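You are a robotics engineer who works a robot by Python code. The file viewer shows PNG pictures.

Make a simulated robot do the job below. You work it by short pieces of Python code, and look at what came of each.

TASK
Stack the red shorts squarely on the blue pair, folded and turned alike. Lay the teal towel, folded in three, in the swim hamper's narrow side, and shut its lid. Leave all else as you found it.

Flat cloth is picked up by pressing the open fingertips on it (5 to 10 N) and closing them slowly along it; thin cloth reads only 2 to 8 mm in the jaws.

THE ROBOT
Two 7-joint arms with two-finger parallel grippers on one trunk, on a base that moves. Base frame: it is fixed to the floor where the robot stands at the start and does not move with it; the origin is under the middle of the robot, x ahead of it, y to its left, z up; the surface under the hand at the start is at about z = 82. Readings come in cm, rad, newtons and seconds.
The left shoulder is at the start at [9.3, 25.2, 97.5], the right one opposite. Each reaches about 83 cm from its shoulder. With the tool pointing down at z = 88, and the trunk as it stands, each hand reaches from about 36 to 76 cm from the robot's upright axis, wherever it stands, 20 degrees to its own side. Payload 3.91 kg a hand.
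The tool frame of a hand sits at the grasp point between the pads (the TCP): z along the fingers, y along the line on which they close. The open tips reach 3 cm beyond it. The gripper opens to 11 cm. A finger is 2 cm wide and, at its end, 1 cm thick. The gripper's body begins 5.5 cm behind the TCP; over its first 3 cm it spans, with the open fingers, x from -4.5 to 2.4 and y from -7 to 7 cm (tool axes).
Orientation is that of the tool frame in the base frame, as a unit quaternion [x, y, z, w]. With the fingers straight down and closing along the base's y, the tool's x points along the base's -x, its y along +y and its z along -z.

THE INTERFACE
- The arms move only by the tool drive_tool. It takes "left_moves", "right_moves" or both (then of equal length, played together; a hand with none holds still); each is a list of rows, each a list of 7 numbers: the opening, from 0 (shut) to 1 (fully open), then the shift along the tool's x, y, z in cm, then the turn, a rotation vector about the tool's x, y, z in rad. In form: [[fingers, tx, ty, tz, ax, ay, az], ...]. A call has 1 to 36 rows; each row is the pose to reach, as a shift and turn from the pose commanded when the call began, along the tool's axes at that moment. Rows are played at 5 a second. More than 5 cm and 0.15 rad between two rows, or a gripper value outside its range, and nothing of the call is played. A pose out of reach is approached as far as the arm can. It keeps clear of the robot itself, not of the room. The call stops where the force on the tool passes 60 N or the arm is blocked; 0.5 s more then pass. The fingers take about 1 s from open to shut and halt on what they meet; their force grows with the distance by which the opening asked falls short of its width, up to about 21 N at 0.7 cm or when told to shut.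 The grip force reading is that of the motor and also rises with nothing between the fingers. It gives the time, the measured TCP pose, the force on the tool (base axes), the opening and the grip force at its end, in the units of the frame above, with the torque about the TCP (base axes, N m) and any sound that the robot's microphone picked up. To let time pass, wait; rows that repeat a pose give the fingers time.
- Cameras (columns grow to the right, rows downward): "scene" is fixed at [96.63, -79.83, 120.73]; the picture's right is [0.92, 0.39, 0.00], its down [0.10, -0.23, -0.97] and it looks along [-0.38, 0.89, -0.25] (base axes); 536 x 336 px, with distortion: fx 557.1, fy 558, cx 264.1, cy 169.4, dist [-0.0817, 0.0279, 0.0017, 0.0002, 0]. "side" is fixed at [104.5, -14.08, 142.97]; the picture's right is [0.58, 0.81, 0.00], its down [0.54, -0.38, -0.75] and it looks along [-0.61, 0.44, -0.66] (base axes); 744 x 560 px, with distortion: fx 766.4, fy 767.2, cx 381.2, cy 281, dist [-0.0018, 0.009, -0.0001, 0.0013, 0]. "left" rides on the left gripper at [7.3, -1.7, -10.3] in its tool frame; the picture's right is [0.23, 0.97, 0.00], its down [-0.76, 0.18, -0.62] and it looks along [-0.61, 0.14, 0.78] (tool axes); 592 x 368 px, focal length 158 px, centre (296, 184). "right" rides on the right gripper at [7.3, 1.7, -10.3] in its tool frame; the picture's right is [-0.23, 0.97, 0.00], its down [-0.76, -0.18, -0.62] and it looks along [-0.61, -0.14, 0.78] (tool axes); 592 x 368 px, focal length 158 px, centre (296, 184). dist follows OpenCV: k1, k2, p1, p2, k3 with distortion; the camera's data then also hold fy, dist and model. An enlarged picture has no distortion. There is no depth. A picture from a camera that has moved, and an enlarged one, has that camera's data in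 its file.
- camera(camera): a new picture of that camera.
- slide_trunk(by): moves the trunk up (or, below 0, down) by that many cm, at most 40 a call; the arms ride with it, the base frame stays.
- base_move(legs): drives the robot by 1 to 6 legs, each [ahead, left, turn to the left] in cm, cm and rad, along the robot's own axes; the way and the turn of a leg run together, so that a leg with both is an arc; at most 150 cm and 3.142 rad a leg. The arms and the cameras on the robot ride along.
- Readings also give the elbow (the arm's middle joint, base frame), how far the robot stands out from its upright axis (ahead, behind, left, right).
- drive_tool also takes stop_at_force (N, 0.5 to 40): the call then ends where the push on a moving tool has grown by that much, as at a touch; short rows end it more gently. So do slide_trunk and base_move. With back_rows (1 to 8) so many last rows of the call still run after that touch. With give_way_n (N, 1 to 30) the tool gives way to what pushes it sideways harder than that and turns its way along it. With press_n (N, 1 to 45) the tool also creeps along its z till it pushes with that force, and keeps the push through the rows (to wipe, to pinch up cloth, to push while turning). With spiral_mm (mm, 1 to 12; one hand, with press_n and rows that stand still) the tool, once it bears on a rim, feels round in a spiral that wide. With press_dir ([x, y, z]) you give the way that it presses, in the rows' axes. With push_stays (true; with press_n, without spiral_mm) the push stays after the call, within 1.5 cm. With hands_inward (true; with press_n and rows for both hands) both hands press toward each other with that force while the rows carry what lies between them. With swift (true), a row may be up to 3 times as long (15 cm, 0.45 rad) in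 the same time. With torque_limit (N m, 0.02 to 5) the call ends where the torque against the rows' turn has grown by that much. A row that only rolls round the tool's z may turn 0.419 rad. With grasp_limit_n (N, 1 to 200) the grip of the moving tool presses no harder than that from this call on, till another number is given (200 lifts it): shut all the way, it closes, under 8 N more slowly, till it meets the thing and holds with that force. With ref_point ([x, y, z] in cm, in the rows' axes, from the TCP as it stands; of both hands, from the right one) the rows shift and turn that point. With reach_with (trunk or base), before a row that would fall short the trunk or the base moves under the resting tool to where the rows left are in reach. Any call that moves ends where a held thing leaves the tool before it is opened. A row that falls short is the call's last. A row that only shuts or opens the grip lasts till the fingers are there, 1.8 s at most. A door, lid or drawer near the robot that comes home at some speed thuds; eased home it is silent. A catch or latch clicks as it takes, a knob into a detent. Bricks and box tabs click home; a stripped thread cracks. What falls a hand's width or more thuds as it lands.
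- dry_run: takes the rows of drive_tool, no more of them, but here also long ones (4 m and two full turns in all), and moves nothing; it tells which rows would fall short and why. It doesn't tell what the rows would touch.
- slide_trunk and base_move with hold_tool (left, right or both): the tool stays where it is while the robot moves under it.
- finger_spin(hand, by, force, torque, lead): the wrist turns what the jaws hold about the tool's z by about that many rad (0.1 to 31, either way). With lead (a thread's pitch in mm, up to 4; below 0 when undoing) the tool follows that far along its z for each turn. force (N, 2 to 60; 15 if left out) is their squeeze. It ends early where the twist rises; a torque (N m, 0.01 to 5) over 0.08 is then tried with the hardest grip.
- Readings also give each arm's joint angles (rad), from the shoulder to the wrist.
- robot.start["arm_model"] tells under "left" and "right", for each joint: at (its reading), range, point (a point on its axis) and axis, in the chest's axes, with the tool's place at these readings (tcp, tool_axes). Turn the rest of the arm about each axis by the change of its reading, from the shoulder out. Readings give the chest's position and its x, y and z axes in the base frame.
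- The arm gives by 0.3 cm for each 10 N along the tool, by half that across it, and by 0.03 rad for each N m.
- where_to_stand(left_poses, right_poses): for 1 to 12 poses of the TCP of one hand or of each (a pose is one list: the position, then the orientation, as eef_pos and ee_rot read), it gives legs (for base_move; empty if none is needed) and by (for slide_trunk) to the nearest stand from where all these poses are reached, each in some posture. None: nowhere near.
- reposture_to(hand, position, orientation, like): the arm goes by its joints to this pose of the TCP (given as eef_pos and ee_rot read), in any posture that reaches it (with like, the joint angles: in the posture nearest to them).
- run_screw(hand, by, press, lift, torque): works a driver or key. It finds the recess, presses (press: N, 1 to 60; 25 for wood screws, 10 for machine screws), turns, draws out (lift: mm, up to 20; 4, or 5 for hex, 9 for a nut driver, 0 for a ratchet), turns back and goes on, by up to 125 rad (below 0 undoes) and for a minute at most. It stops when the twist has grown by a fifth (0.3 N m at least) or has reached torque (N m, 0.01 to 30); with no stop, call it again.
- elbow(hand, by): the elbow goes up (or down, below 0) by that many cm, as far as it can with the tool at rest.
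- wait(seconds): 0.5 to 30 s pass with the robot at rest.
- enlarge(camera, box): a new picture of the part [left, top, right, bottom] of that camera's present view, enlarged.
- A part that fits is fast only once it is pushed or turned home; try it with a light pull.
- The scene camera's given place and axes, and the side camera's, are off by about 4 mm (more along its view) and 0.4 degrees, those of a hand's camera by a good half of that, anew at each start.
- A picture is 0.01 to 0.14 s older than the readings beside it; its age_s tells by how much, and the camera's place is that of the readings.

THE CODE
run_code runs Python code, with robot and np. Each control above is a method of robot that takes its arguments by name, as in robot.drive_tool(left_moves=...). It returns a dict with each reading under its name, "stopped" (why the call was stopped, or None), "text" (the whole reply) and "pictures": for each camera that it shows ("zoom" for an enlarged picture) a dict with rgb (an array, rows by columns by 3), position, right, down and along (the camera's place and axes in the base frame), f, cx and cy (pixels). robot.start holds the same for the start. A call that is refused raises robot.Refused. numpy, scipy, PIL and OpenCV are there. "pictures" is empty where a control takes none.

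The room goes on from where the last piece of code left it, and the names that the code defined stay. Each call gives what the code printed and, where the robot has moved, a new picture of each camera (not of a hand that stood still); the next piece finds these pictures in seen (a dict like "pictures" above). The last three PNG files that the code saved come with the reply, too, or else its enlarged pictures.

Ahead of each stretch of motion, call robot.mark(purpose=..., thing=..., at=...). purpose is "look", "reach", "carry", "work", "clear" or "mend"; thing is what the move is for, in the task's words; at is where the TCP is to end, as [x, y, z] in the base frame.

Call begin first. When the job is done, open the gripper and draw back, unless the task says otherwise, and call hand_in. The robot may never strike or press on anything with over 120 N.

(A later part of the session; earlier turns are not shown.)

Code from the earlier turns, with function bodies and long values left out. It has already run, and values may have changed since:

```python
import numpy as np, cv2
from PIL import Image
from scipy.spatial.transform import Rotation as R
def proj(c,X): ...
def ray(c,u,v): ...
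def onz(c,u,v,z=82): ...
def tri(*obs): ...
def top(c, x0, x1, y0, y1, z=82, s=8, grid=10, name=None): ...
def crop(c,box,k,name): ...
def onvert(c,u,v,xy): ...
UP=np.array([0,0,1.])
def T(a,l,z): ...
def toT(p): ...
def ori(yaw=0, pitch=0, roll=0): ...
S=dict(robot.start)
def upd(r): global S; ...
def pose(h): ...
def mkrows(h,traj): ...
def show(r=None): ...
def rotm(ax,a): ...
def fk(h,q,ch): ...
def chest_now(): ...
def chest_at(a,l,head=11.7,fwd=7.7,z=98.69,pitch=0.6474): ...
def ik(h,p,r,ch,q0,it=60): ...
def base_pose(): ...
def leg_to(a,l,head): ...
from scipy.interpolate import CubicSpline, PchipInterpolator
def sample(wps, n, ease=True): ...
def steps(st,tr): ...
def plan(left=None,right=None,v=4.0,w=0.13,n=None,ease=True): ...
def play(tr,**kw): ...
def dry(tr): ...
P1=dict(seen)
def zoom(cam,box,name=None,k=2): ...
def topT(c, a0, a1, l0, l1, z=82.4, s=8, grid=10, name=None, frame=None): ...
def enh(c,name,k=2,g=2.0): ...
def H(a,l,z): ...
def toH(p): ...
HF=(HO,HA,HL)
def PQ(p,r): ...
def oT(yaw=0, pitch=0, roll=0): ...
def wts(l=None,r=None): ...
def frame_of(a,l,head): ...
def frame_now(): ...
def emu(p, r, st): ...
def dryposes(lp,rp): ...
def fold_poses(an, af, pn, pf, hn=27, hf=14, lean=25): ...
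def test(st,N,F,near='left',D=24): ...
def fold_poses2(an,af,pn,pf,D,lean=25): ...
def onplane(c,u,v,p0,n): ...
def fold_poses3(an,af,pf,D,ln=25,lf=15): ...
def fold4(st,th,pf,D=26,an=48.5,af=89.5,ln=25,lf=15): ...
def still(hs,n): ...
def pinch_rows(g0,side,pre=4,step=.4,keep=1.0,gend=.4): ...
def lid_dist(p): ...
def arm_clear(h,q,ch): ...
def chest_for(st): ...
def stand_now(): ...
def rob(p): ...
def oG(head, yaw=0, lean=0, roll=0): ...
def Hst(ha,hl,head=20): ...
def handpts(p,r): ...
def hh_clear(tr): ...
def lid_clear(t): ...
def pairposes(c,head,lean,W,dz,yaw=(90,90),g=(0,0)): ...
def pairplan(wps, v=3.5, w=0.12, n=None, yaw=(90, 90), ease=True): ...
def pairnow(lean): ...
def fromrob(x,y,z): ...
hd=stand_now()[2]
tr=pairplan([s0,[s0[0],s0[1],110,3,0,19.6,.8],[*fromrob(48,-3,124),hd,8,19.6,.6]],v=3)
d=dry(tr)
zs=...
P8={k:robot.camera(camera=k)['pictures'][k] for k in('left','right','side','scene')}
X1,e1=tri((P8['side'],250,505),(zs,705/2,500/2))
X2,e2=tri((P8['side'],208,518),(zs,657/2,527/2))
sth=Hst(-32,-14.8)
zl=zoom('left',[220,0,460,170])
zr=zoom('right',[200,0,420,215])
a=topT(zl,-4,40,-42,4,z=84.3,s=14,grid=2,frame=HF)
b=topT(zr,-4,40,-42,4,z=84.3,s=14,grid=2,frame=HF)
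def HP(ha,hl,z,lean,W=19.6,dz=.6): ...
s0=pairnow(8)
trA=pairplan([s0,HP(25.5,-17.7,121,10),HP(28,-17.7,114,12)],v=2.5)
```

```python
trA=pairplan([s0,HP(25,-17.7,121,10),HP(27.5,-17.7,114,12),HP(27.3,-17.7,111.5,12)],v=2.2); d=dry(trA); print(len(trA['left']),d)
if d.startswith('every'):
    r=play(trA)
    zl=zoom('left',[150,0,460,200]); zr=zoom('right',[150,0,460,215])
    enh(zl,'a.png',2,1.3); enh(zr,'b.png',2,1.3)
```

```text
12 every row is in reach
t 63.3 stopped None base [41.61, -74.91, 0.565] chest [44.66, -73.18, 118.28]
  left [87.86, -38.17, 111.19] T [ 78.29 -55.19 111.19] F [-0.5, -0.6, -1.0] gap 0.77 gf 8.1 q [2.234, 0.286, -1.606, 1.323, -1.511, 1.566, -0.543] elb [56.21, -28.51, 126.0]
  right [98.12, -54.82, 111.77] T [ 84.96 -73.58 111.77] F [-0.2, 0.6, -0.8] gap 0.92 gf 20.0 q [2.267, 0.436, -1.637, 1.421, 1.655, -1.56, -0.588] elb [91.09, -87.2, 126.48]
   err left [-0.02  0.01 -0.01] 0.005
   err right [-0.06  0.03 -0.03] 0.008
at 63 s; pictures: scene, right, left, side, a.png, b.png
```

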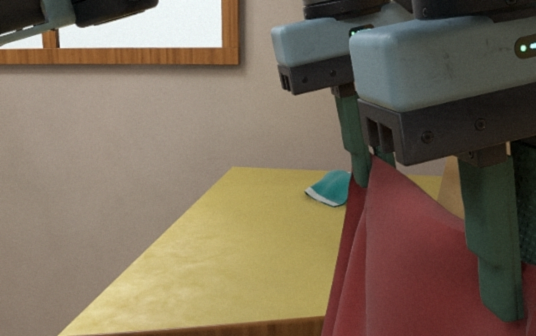

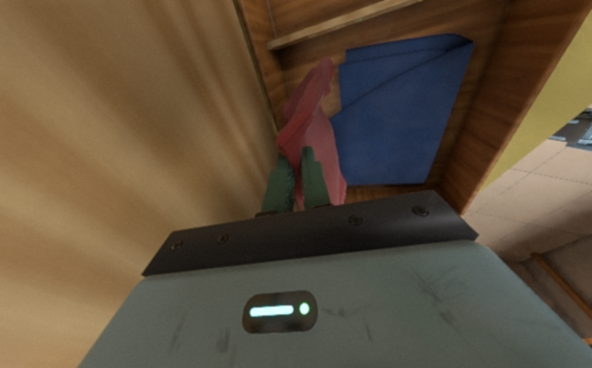

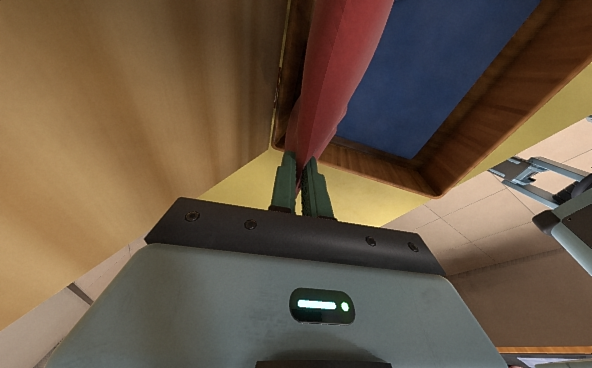

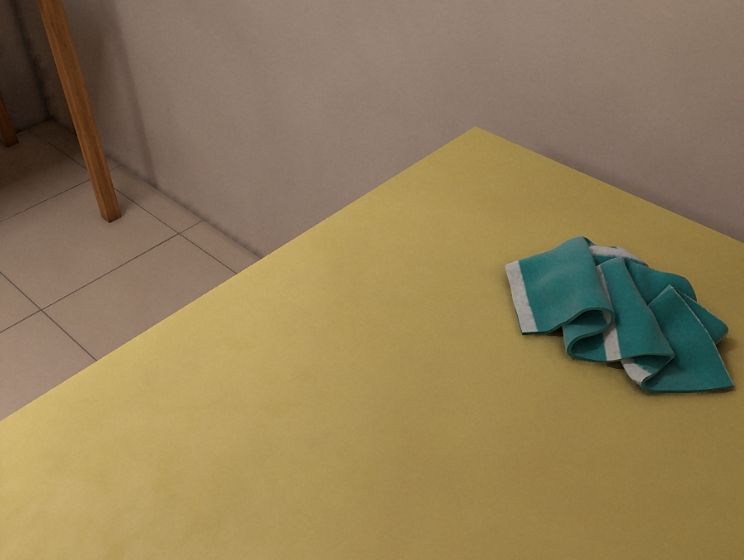

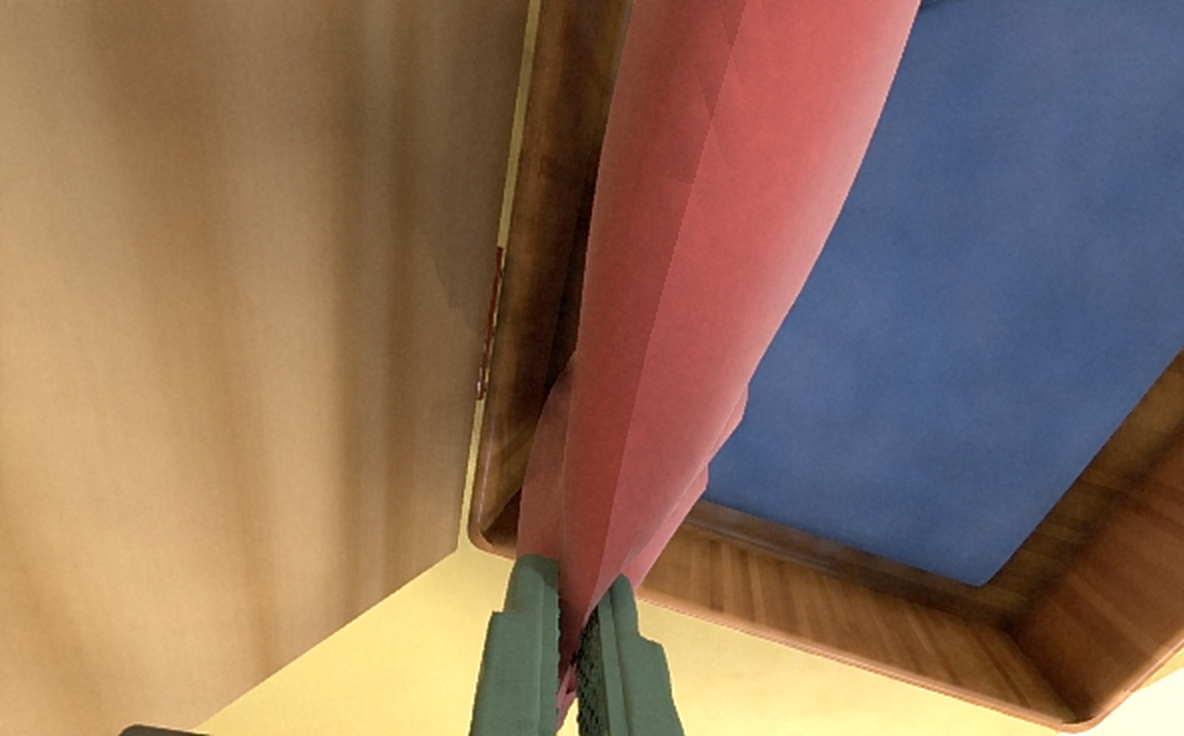

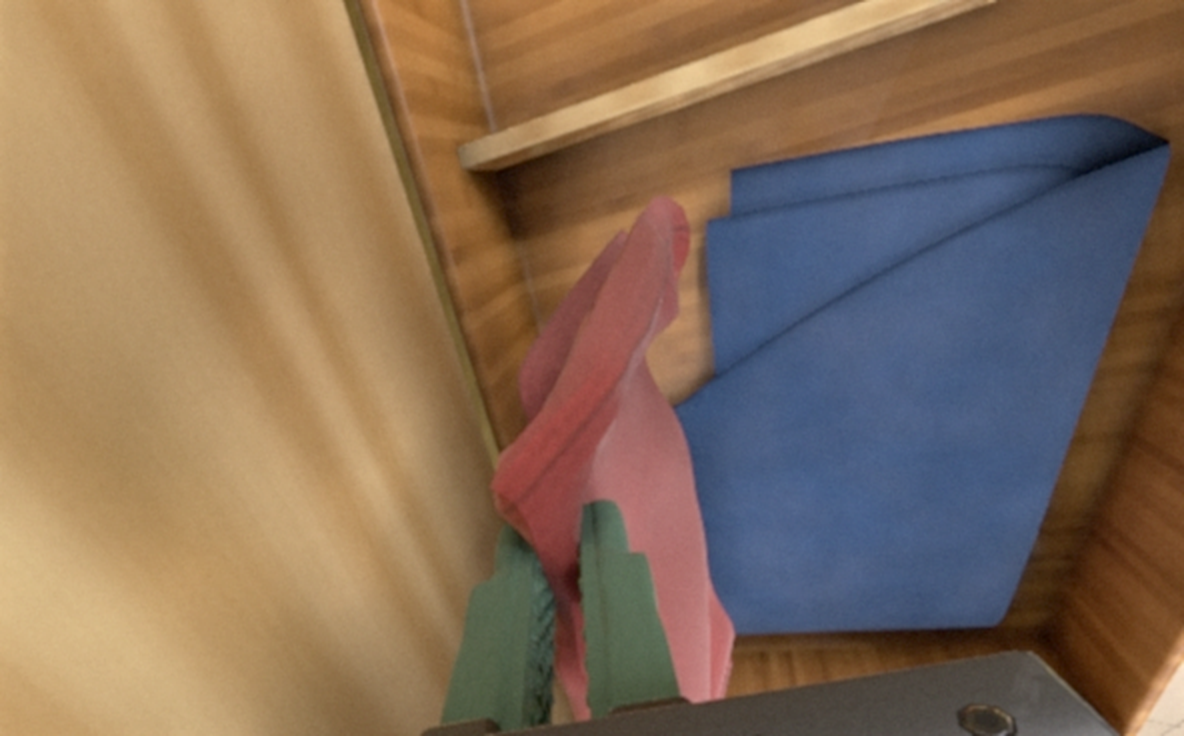

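```python
s0=pairnow(12)
tr=pairplan([s0,HP(23.8,-17.7,105.2,14),HP(19.3,-17.7,102.3,16),HP(14,-17.7,97.8,18)],v=1.8); d=dry(tr); print(len(tr['left']),d)
if d.startswith('every'):
    r=play(tr)
    zl=zoom('left',[60,0,400,215]); zr=zoom('right',[80,0,400,215])
    enh(zl,'a.png',2,1.3); enh(zr,'b.png',2,1.3)
```

```text
15 every row is in reach
t 67.9 stopped None base [41.61, -74.91, 0.565] chest [44.66, -73.15, 118.15]
  left [76.61, -45.2, 97.52] T [ 65.85 -59.8   97.52] F [-0.5, -0.7, -0.3] gap 0.76 gf 8.1 q [2.108, 0.454, -1.773, 2.035, -1.843, 1.389, 0.051] elb [52.8, -24.29, 120.99]
  right [86.86, -61.76, 98.08] T [ 72.53 -78.09  98.08] F [0.2, 0.3, -0.1] gap 0.92 gf 19.1 q [2.133, 0.637, -1.791, 2.133, 1.292, -1.375, -0.024] elb [92.8, -93.29, 121.3]
   err left [ 0.05 -0.04  0.02] 0.006
   err right [-0.    0.08 -0.02] 0.007
at 68 s; pictures: scene, right, left, side, a.png, b.png
```

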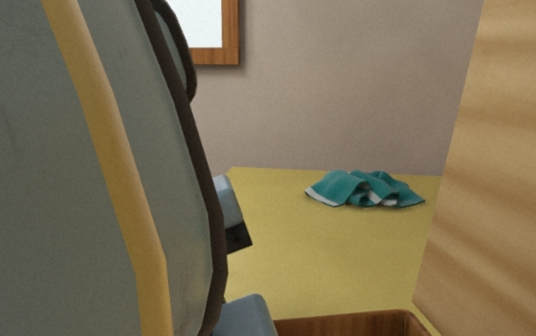

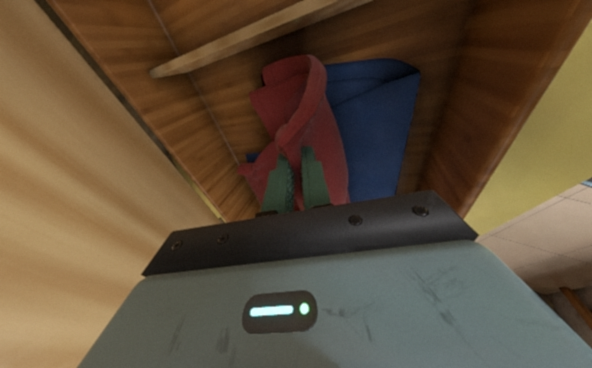

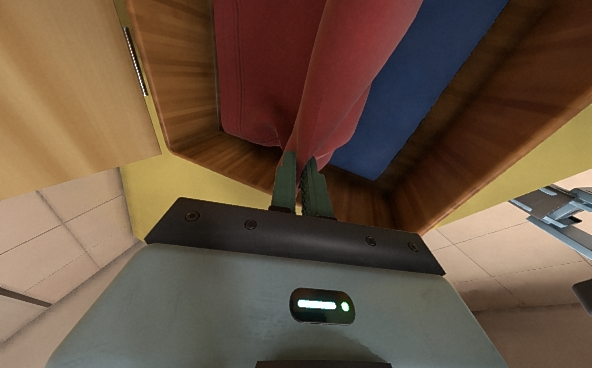

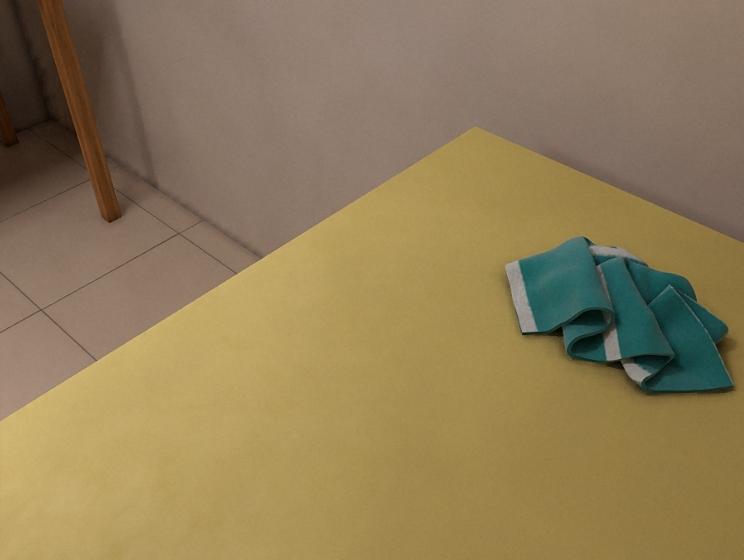

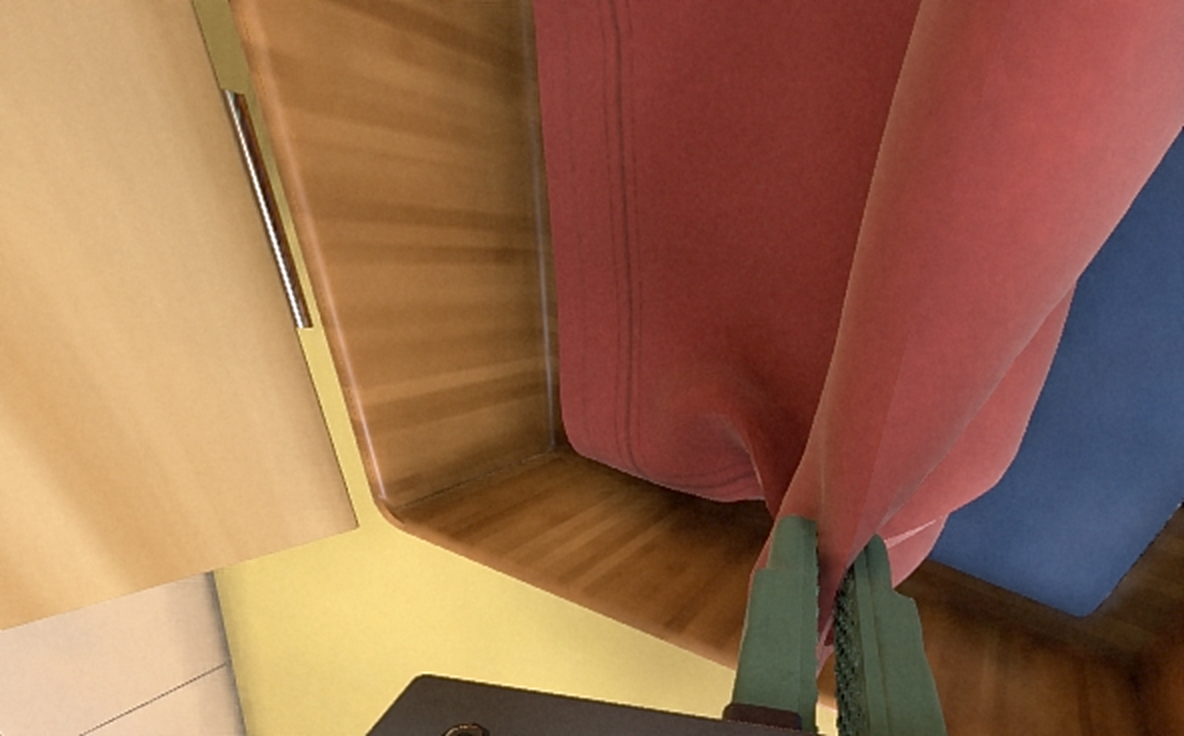

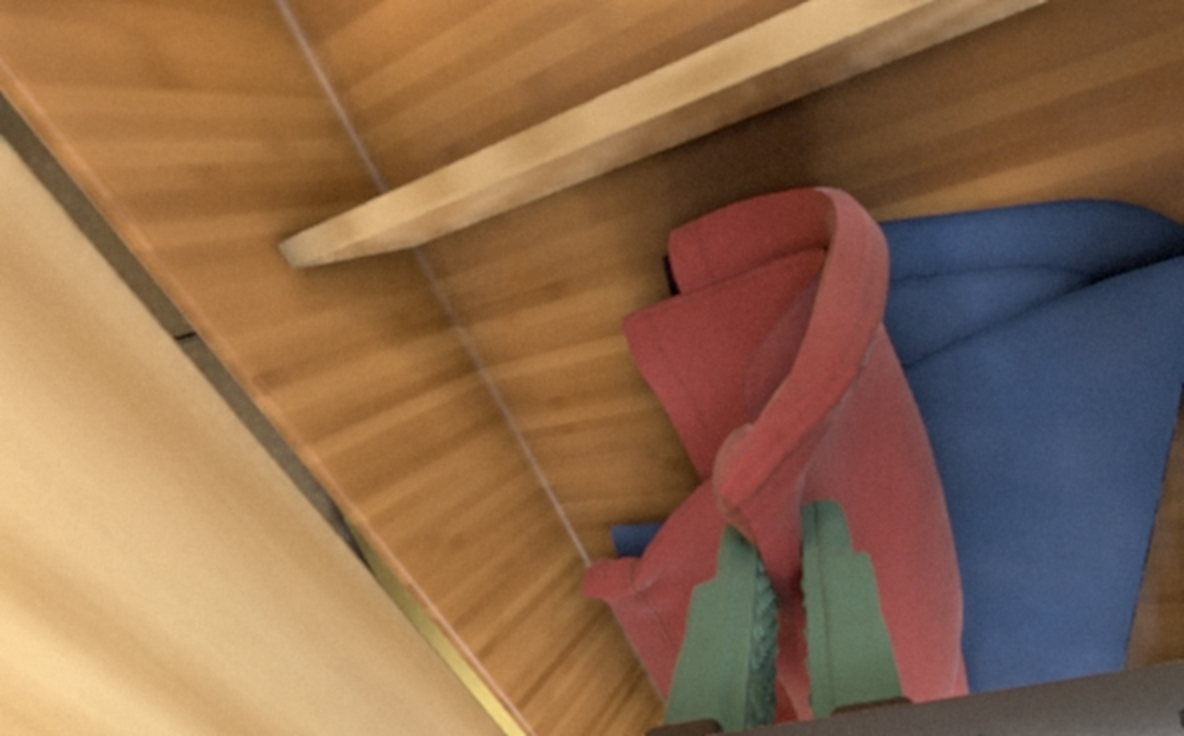

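```python
a=topT(zl,-4,40,-42,4,z=85,s=14,grid=2,frame=HF); b=topT(zr,-4,40,-42,4,z=84.5,s=14,grid=2,frame=HF)
Image.fromarray(np.clip(np.hstack([a,b])*1.5,0,255).astype(np.uint8)).save('b.png')
def body_low_over_rim(p,r):
    best=1e9
    for x in(-4.5,2.4):
        for y in np.linspace(-7.3,7.3,30):
            q=toH(p+r.apply([x,y,-5.5]))
            if q[0]<1.3 and q[0]>-.5: best=min(best,q[2]-93.3)
    return round(best,1)
s0=pairnow(18)
tr=pairplan([s0,HP(9.3,-18.0,93.5,12),HP(6.0,-18.1,89.9,6)],v=1.6); d=dry(tr); print(len(tr['left']),d,[body_low_over_rim(t[0],t[1]) for t in tr['left']])
```

```text
9 every row is in reach [1000000000.0, 1000000000.0, 1000000000.0, 1000000000.0, np.float64(3.7), np.float64(2.9), np.float64(2.2), np.float64(1.6), np.float64(1.2)]
at 68 s; pictures: scene, side, b.png
```

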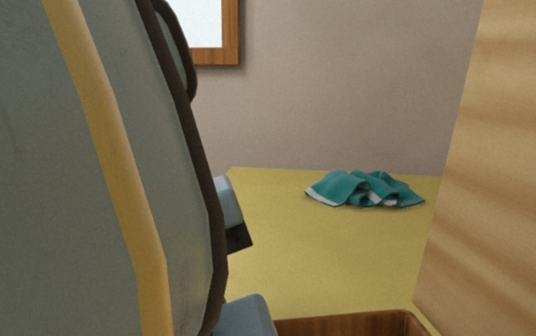

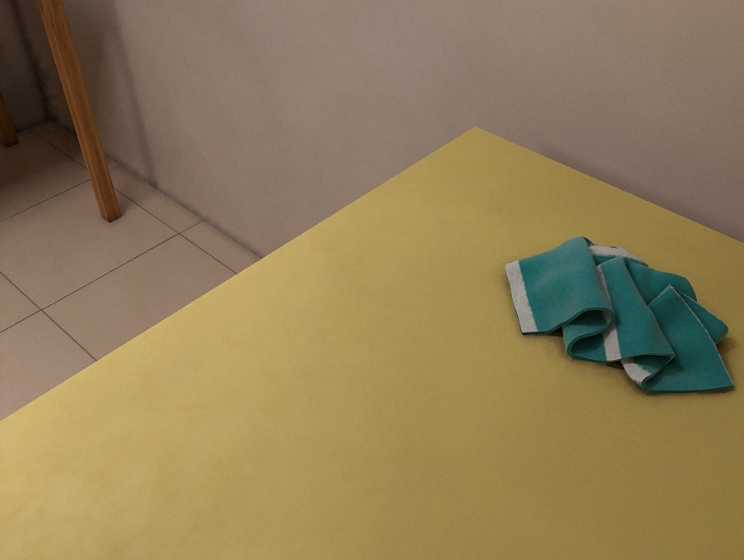

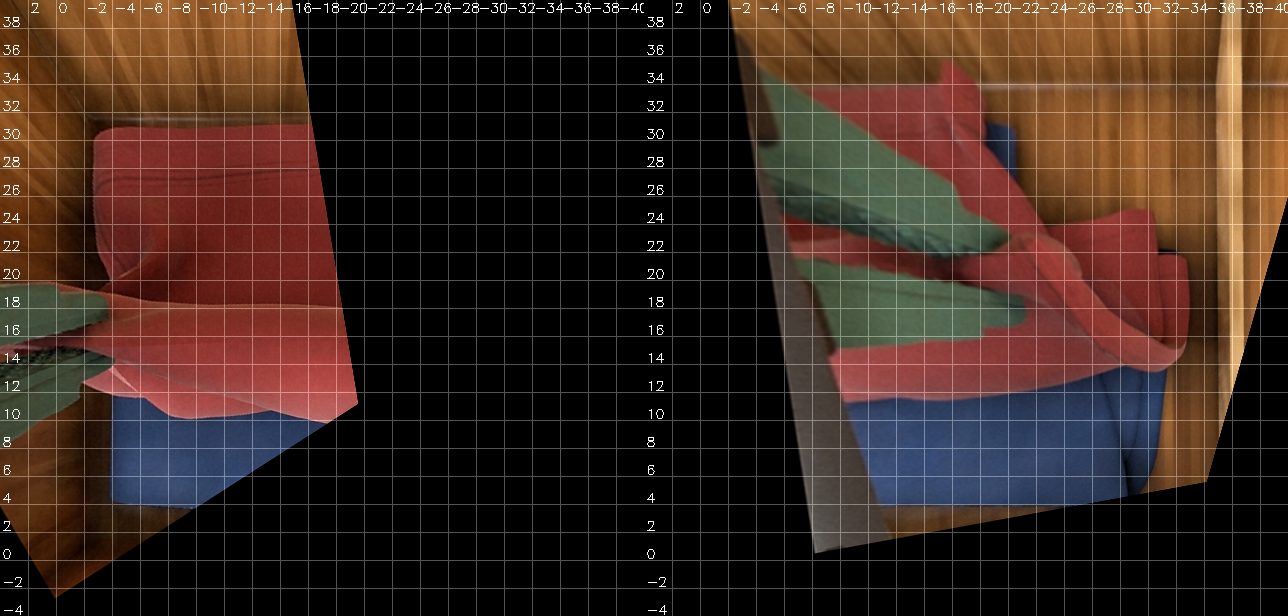

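```python
tr=pairplan([s0,HP(9.3,-17.7,93.5,12),HP(5.8,-17.7,89.9,6)],v=1.6); d=dry(tr); print(len(tr['left']),d)
if d.startswith('every'):
    r=play(tr)
    zl=zoom('left',[30,0,400,215]); zr=zoom('right',[60,0,420,215])
    enh(zl,'a.png',2,1.3); enh(zr,'c.png',2,1.3)
    a=topT(zl,-4,40,-42,4,z=85.5,s=14,grid=2,frame=HF); b=topT(zr,-4,40,-42,4,z=84.5,s=14,grid=2,frame=HF)
    Image.fromarray(np.clip(np.hstack([a,b])*1.5,0,255).astype(np.uint8)).save('b.png')
```

```text
10 every row is in reach
t 70.5 stopped None base [41.61, -74.91, 0.565] chest [44.64, -73.15, 118.19]
  left [69.58, -49.42, 89.54] T [ 58.11 -62.5   89.54] F [-0.1, -0.9, 0.9] gap 0.76 gf 7.1 q [1.958, 0.435, -1.857, 2.136, -1.85, 1.356, 0.168] elb [53.39, -24.49, 116.18]
  right [79.85, -66.17, 90.26] T [ 64.77 -80.99  90.26] F [0.1, 1.0, 0.8] gap 0.92 gf 19.7 q [1.99, 0.634, -1.881, 2.246, 1.283, -1.335, 0.098] elb [92.99, -93.1, 117.09]
   err left [-0.01  0.05 -0.06] 0.009
   err right [-0.04 -0.02  0.06] 0.005
at 70 s; pictures: scene, right, left, side, a.png, c.png, b.png
```

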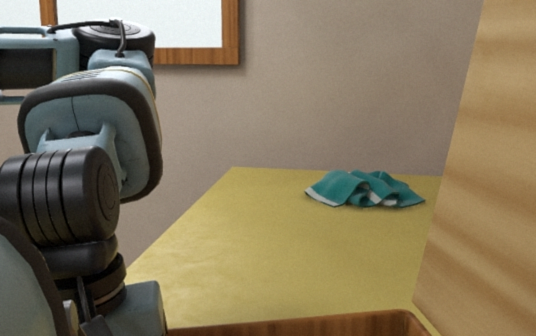

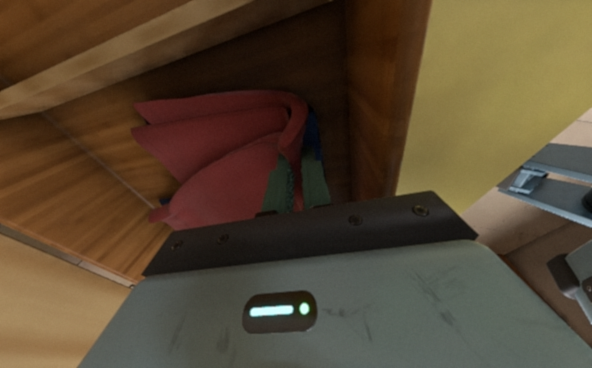

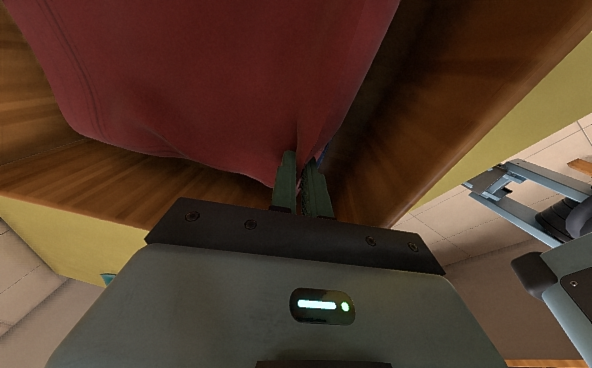

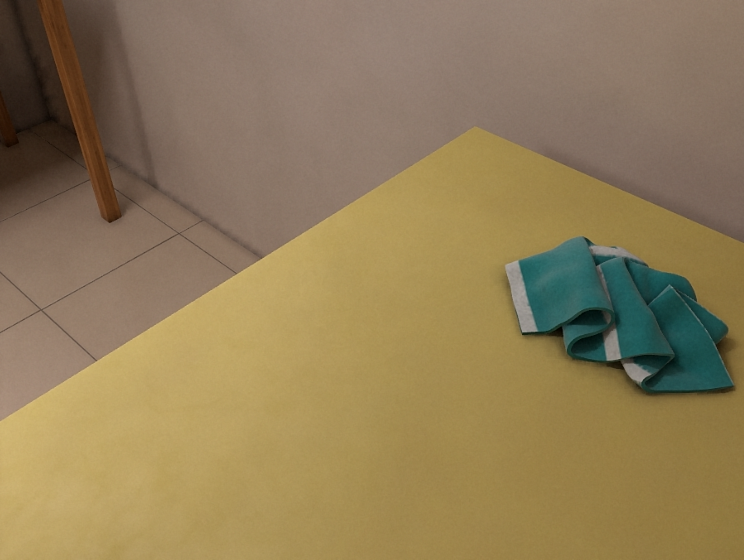

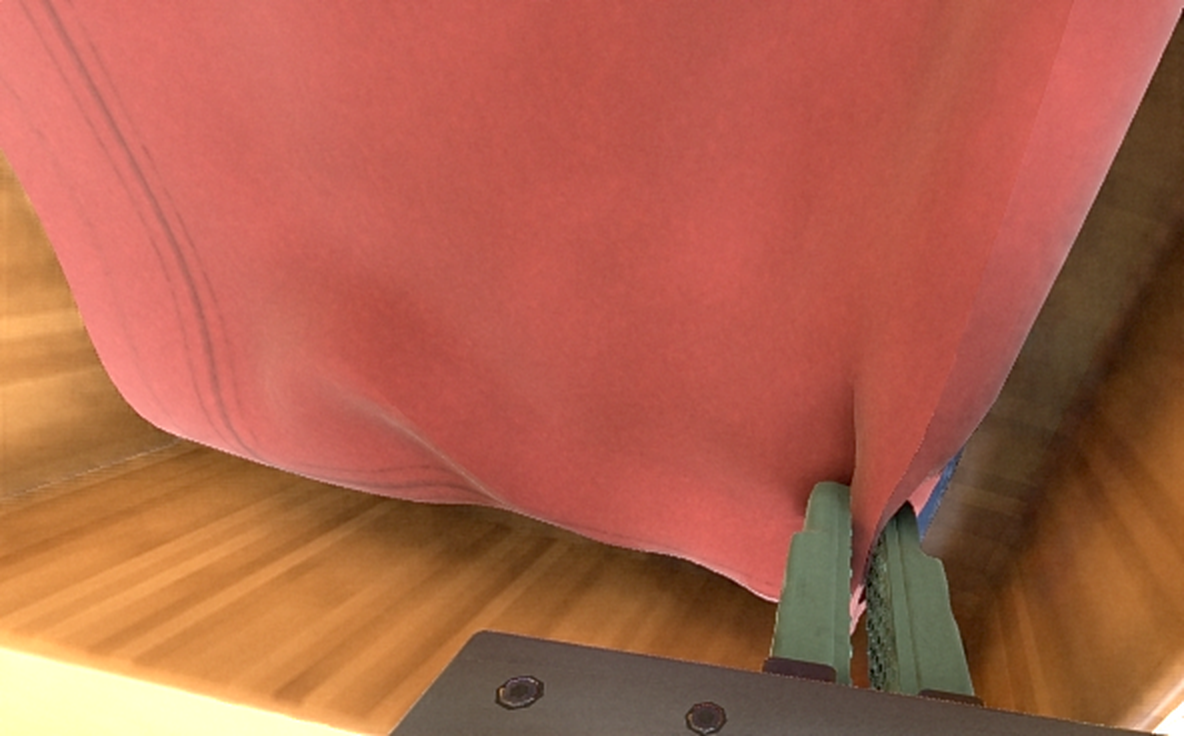

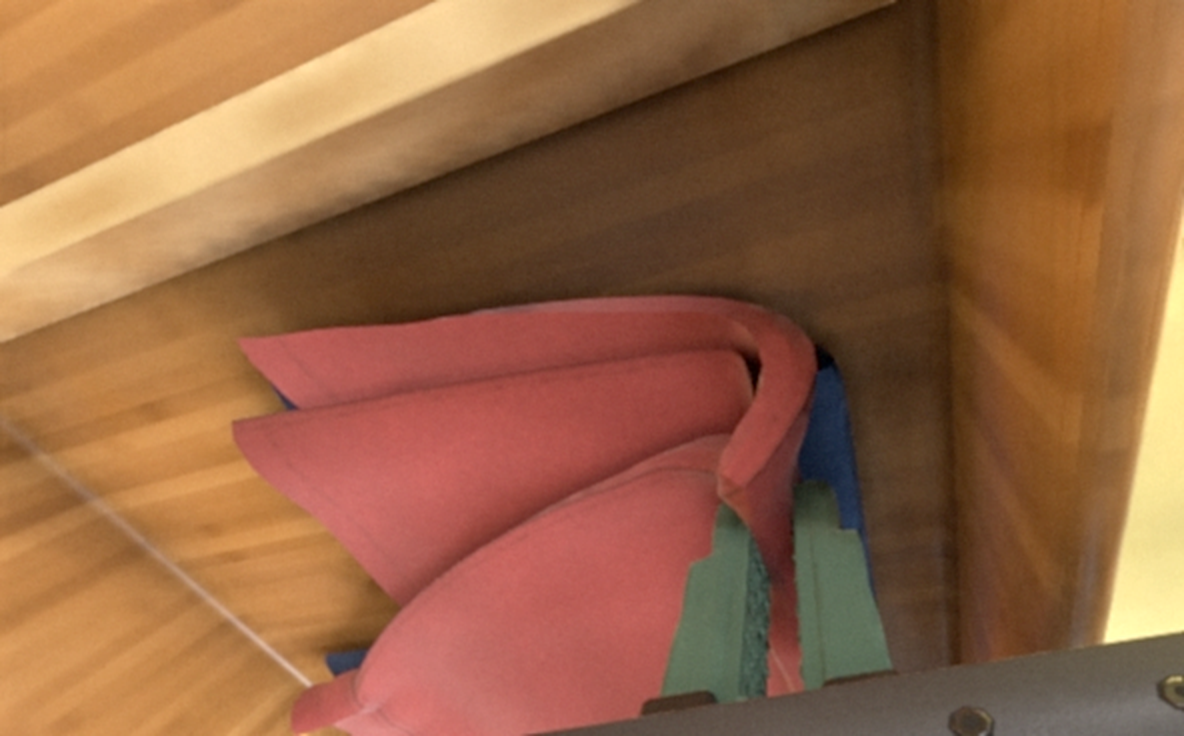

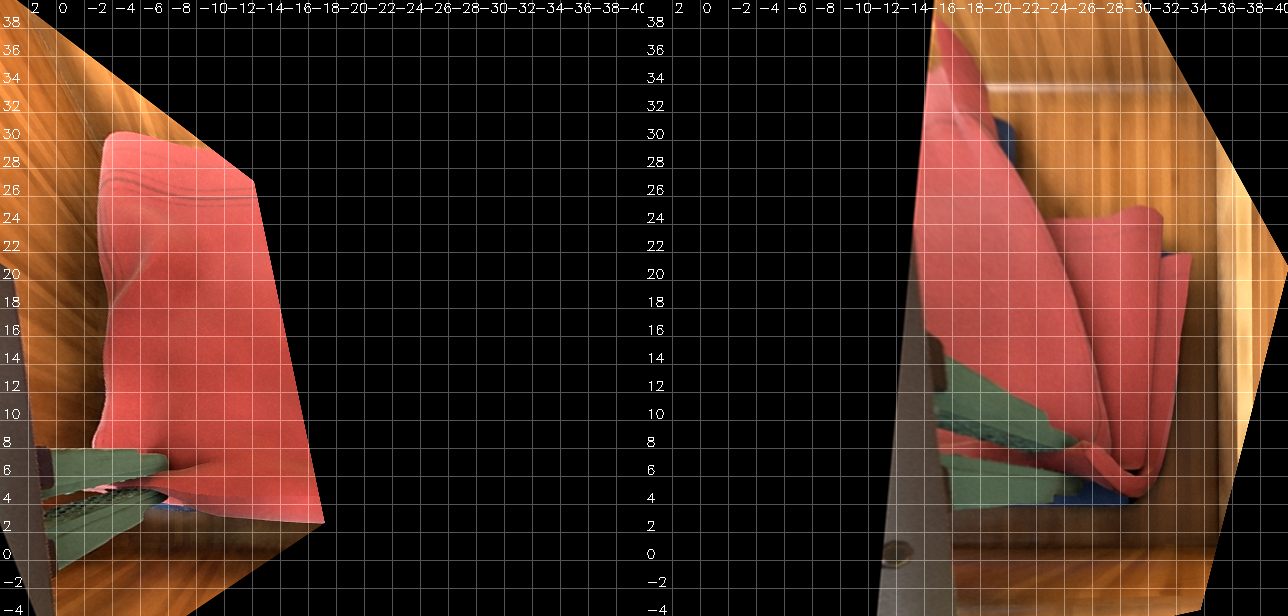

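```python
robot.mark(purpose='clear',thing='red shorts',at=[float(x) for x in H(9,-27.5,106)])
pl,rl=pose('left'); pr,rr=pose('right')
tr={'left':[(pl+UP*.1,rl,.16),(pl+UP*.3,rl,.24),(pl+UP*.7,rl,.3)],'right':[(pr+UP*.1,rr,.17),(pr+UP*.3,rr,.24),(pr+UP*.7,rr,.3)]}
tr['left']+=sample([(pl+UP*.7,rl,.3),(H(5.5,-7.9,96),oG(20,90,5),.33),(H(9,-5,106),oG(20,80,0),.4)],8)
tr['right']+=sample([(pr+UP*.7,rr,.3),(H(5.5,-27.5,96.5),oG(20,90,5),.33),(H(9,-28.5,106),oG(20,80,0),.4)],8)
d=dry(tr); print(d)
if d.startswith('every'):
    r=play(tr)
    P10={k:robot.camera(camera=k)['pictures'][k] for k in('left','right','side','scene')}
    zl=zoom('left',[100,0,440,215]); zr=zoom('right',[130,0,430,215])
    enh(zl,'a.png',2,1.3); enh(zr,'c.png',2,1.3)
    a=topT(zl,-4,40,-42,4,z=85.5,s=14,grid=2,frame=HF); b=topT(zr,-4,40,-42,4,z=85,s=14,grid=2,frame=HF)
    Image.fromarray(np.clip(np.hstack([a,b])*1.5,0,255).astype(np.uint8)).save('b.png')
```

```text
every row is in reach
t 73.1 stopped None base [41.61, -74.91, 0.565] chest [44.71, -73.14, 118.09]
  left [70.86, -45.23, 105.98] T [ 60.22 -58.66 105.98] F [0.0, 0.1, -0.3] gap 4.28 gf 0.1 q [2.208, 0.553, -1.593, 2.019, -1.34, 1.571, -0.291] elb [49.6, -22.7, 124.2]
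  right [83.19, -65.29, 105.92] T [ 68.22 -80.8  105.92] F [0.0, 0.1, -0.1] gap 4.33 gf 0.0 q [2.255, 0.672, -1.648, 2.082, 1.812, -1.55, 0.005] elb [92.2, -94.79, 124.81]
   err left [ 0.08  0.09 -0.02] 0.01
   err right [ 0.06  0.03 -0.08] 0.004
at 73 s; pictures: scene, right, left, side, a.png, c.png, b.png
```

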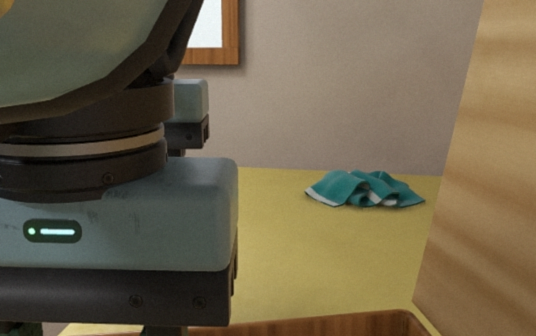

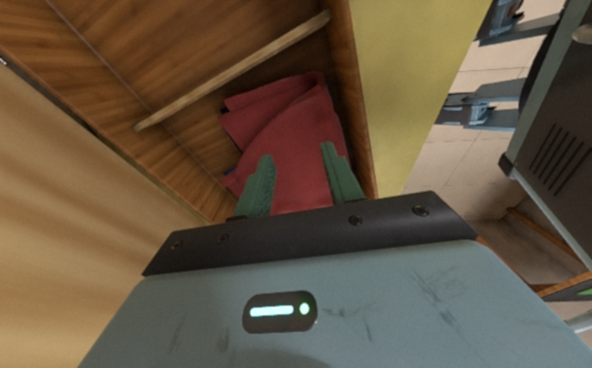

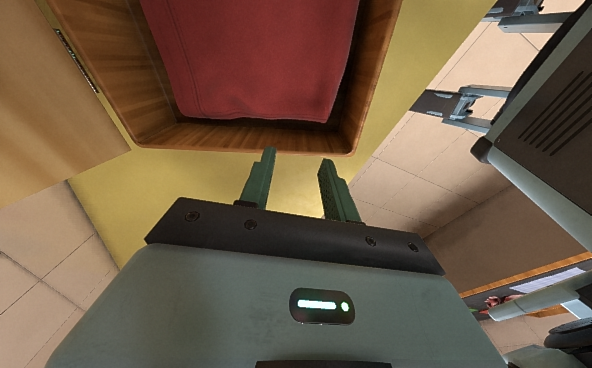

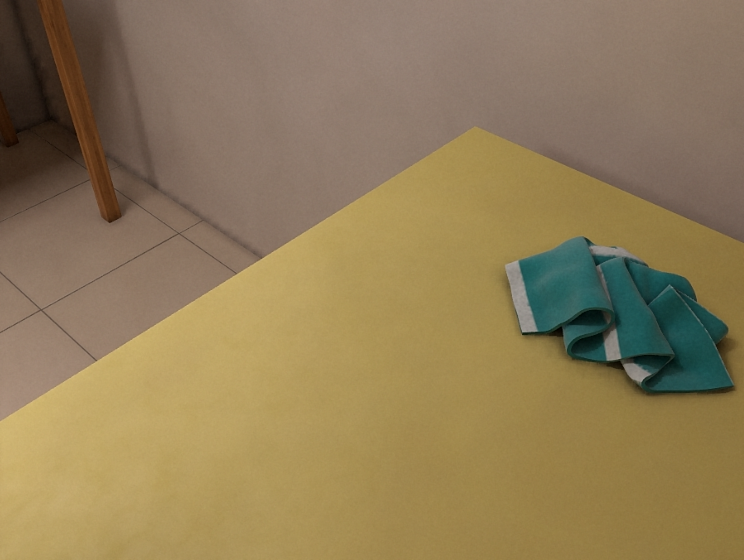

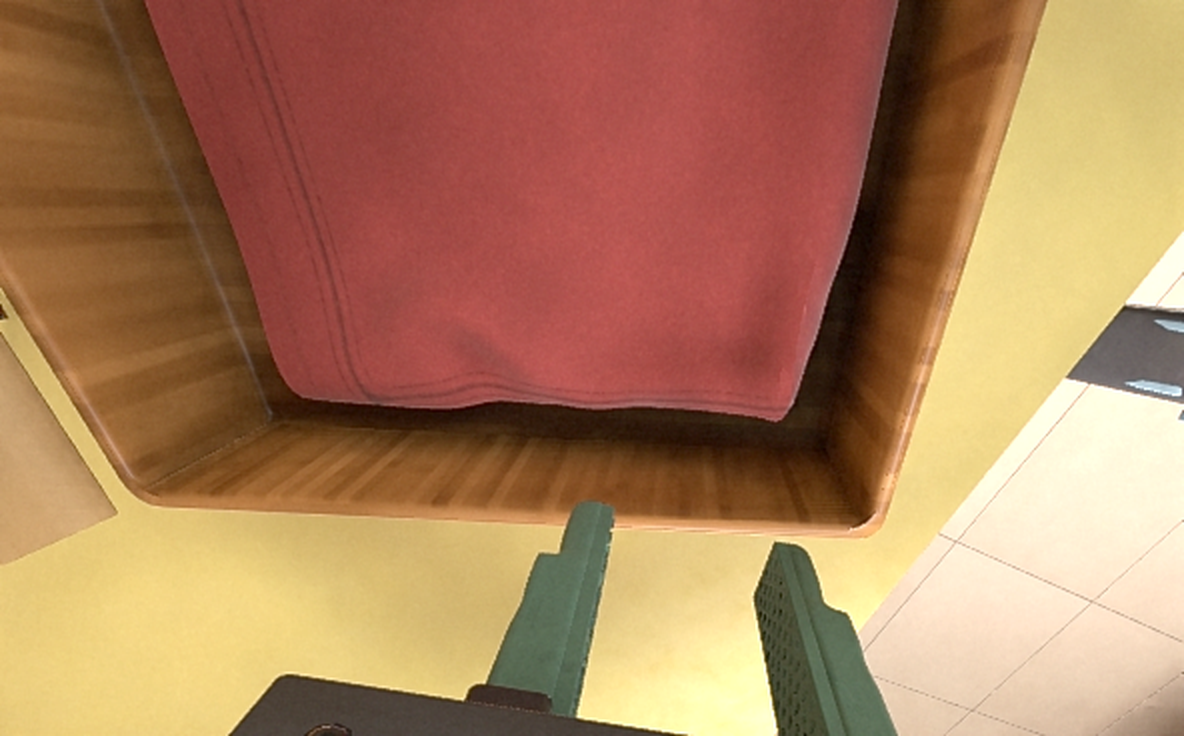

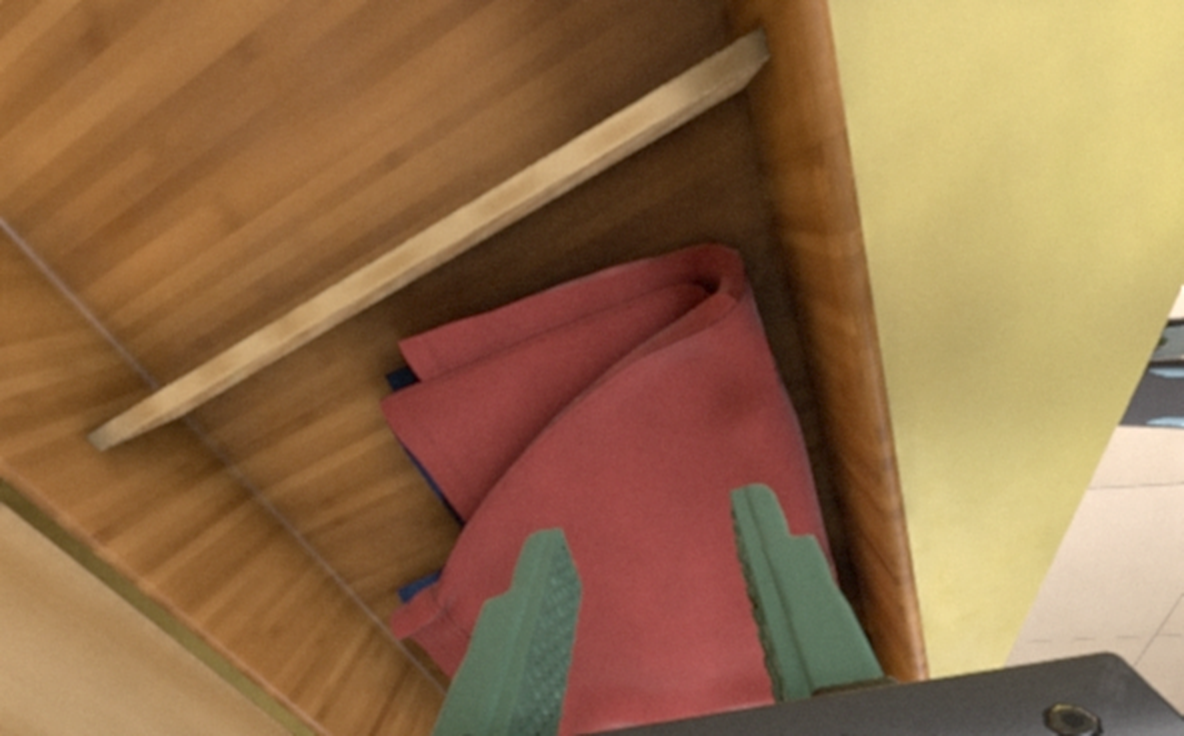

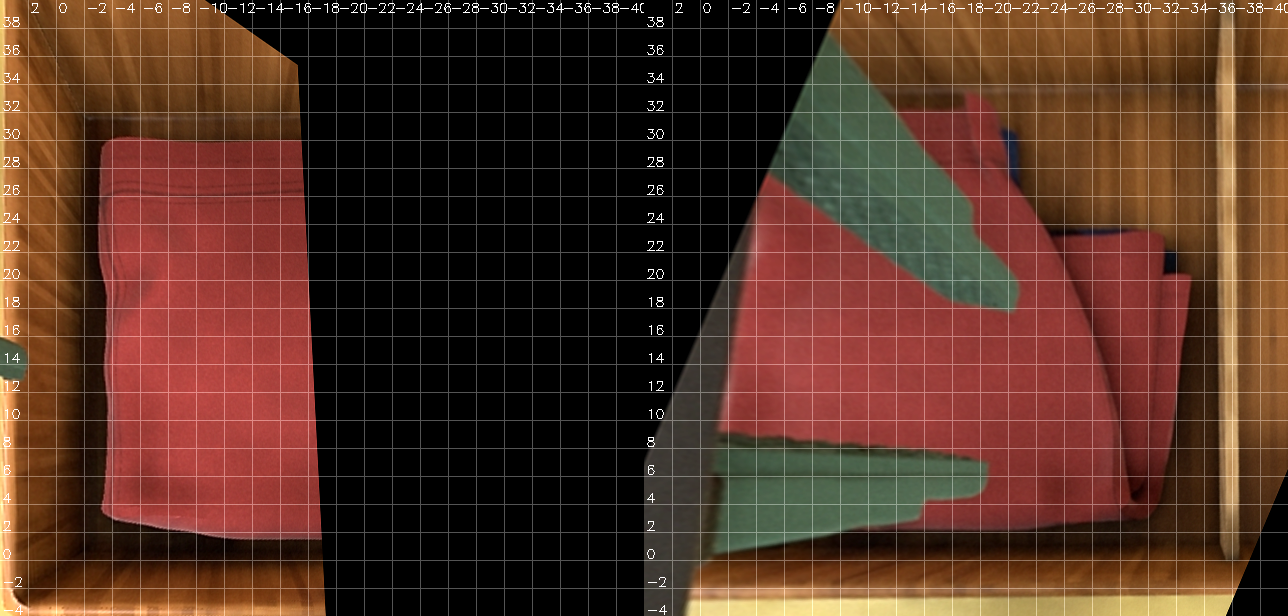

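```python
ts=zoom('side',[495,225,744,405]); enh(ts,'a.png',2,1.3)
tc=zoom('scene',[295,160,435,220]); enh(tc,'b.png',3,1.2)
im=topT(P8['left'],55,100,10,52,z=84,s=20,grid=5); im2=topT(P1['right'],55,100,10,52,z=84,s=20,grid=5)
Image.fromarray(np.clip(np.hstack([im,im2])*1.4,0,255).astype(np.uint8)).save('c.png')
```

```text
at 73 s; pictures: a.png, b.png, c.png
```

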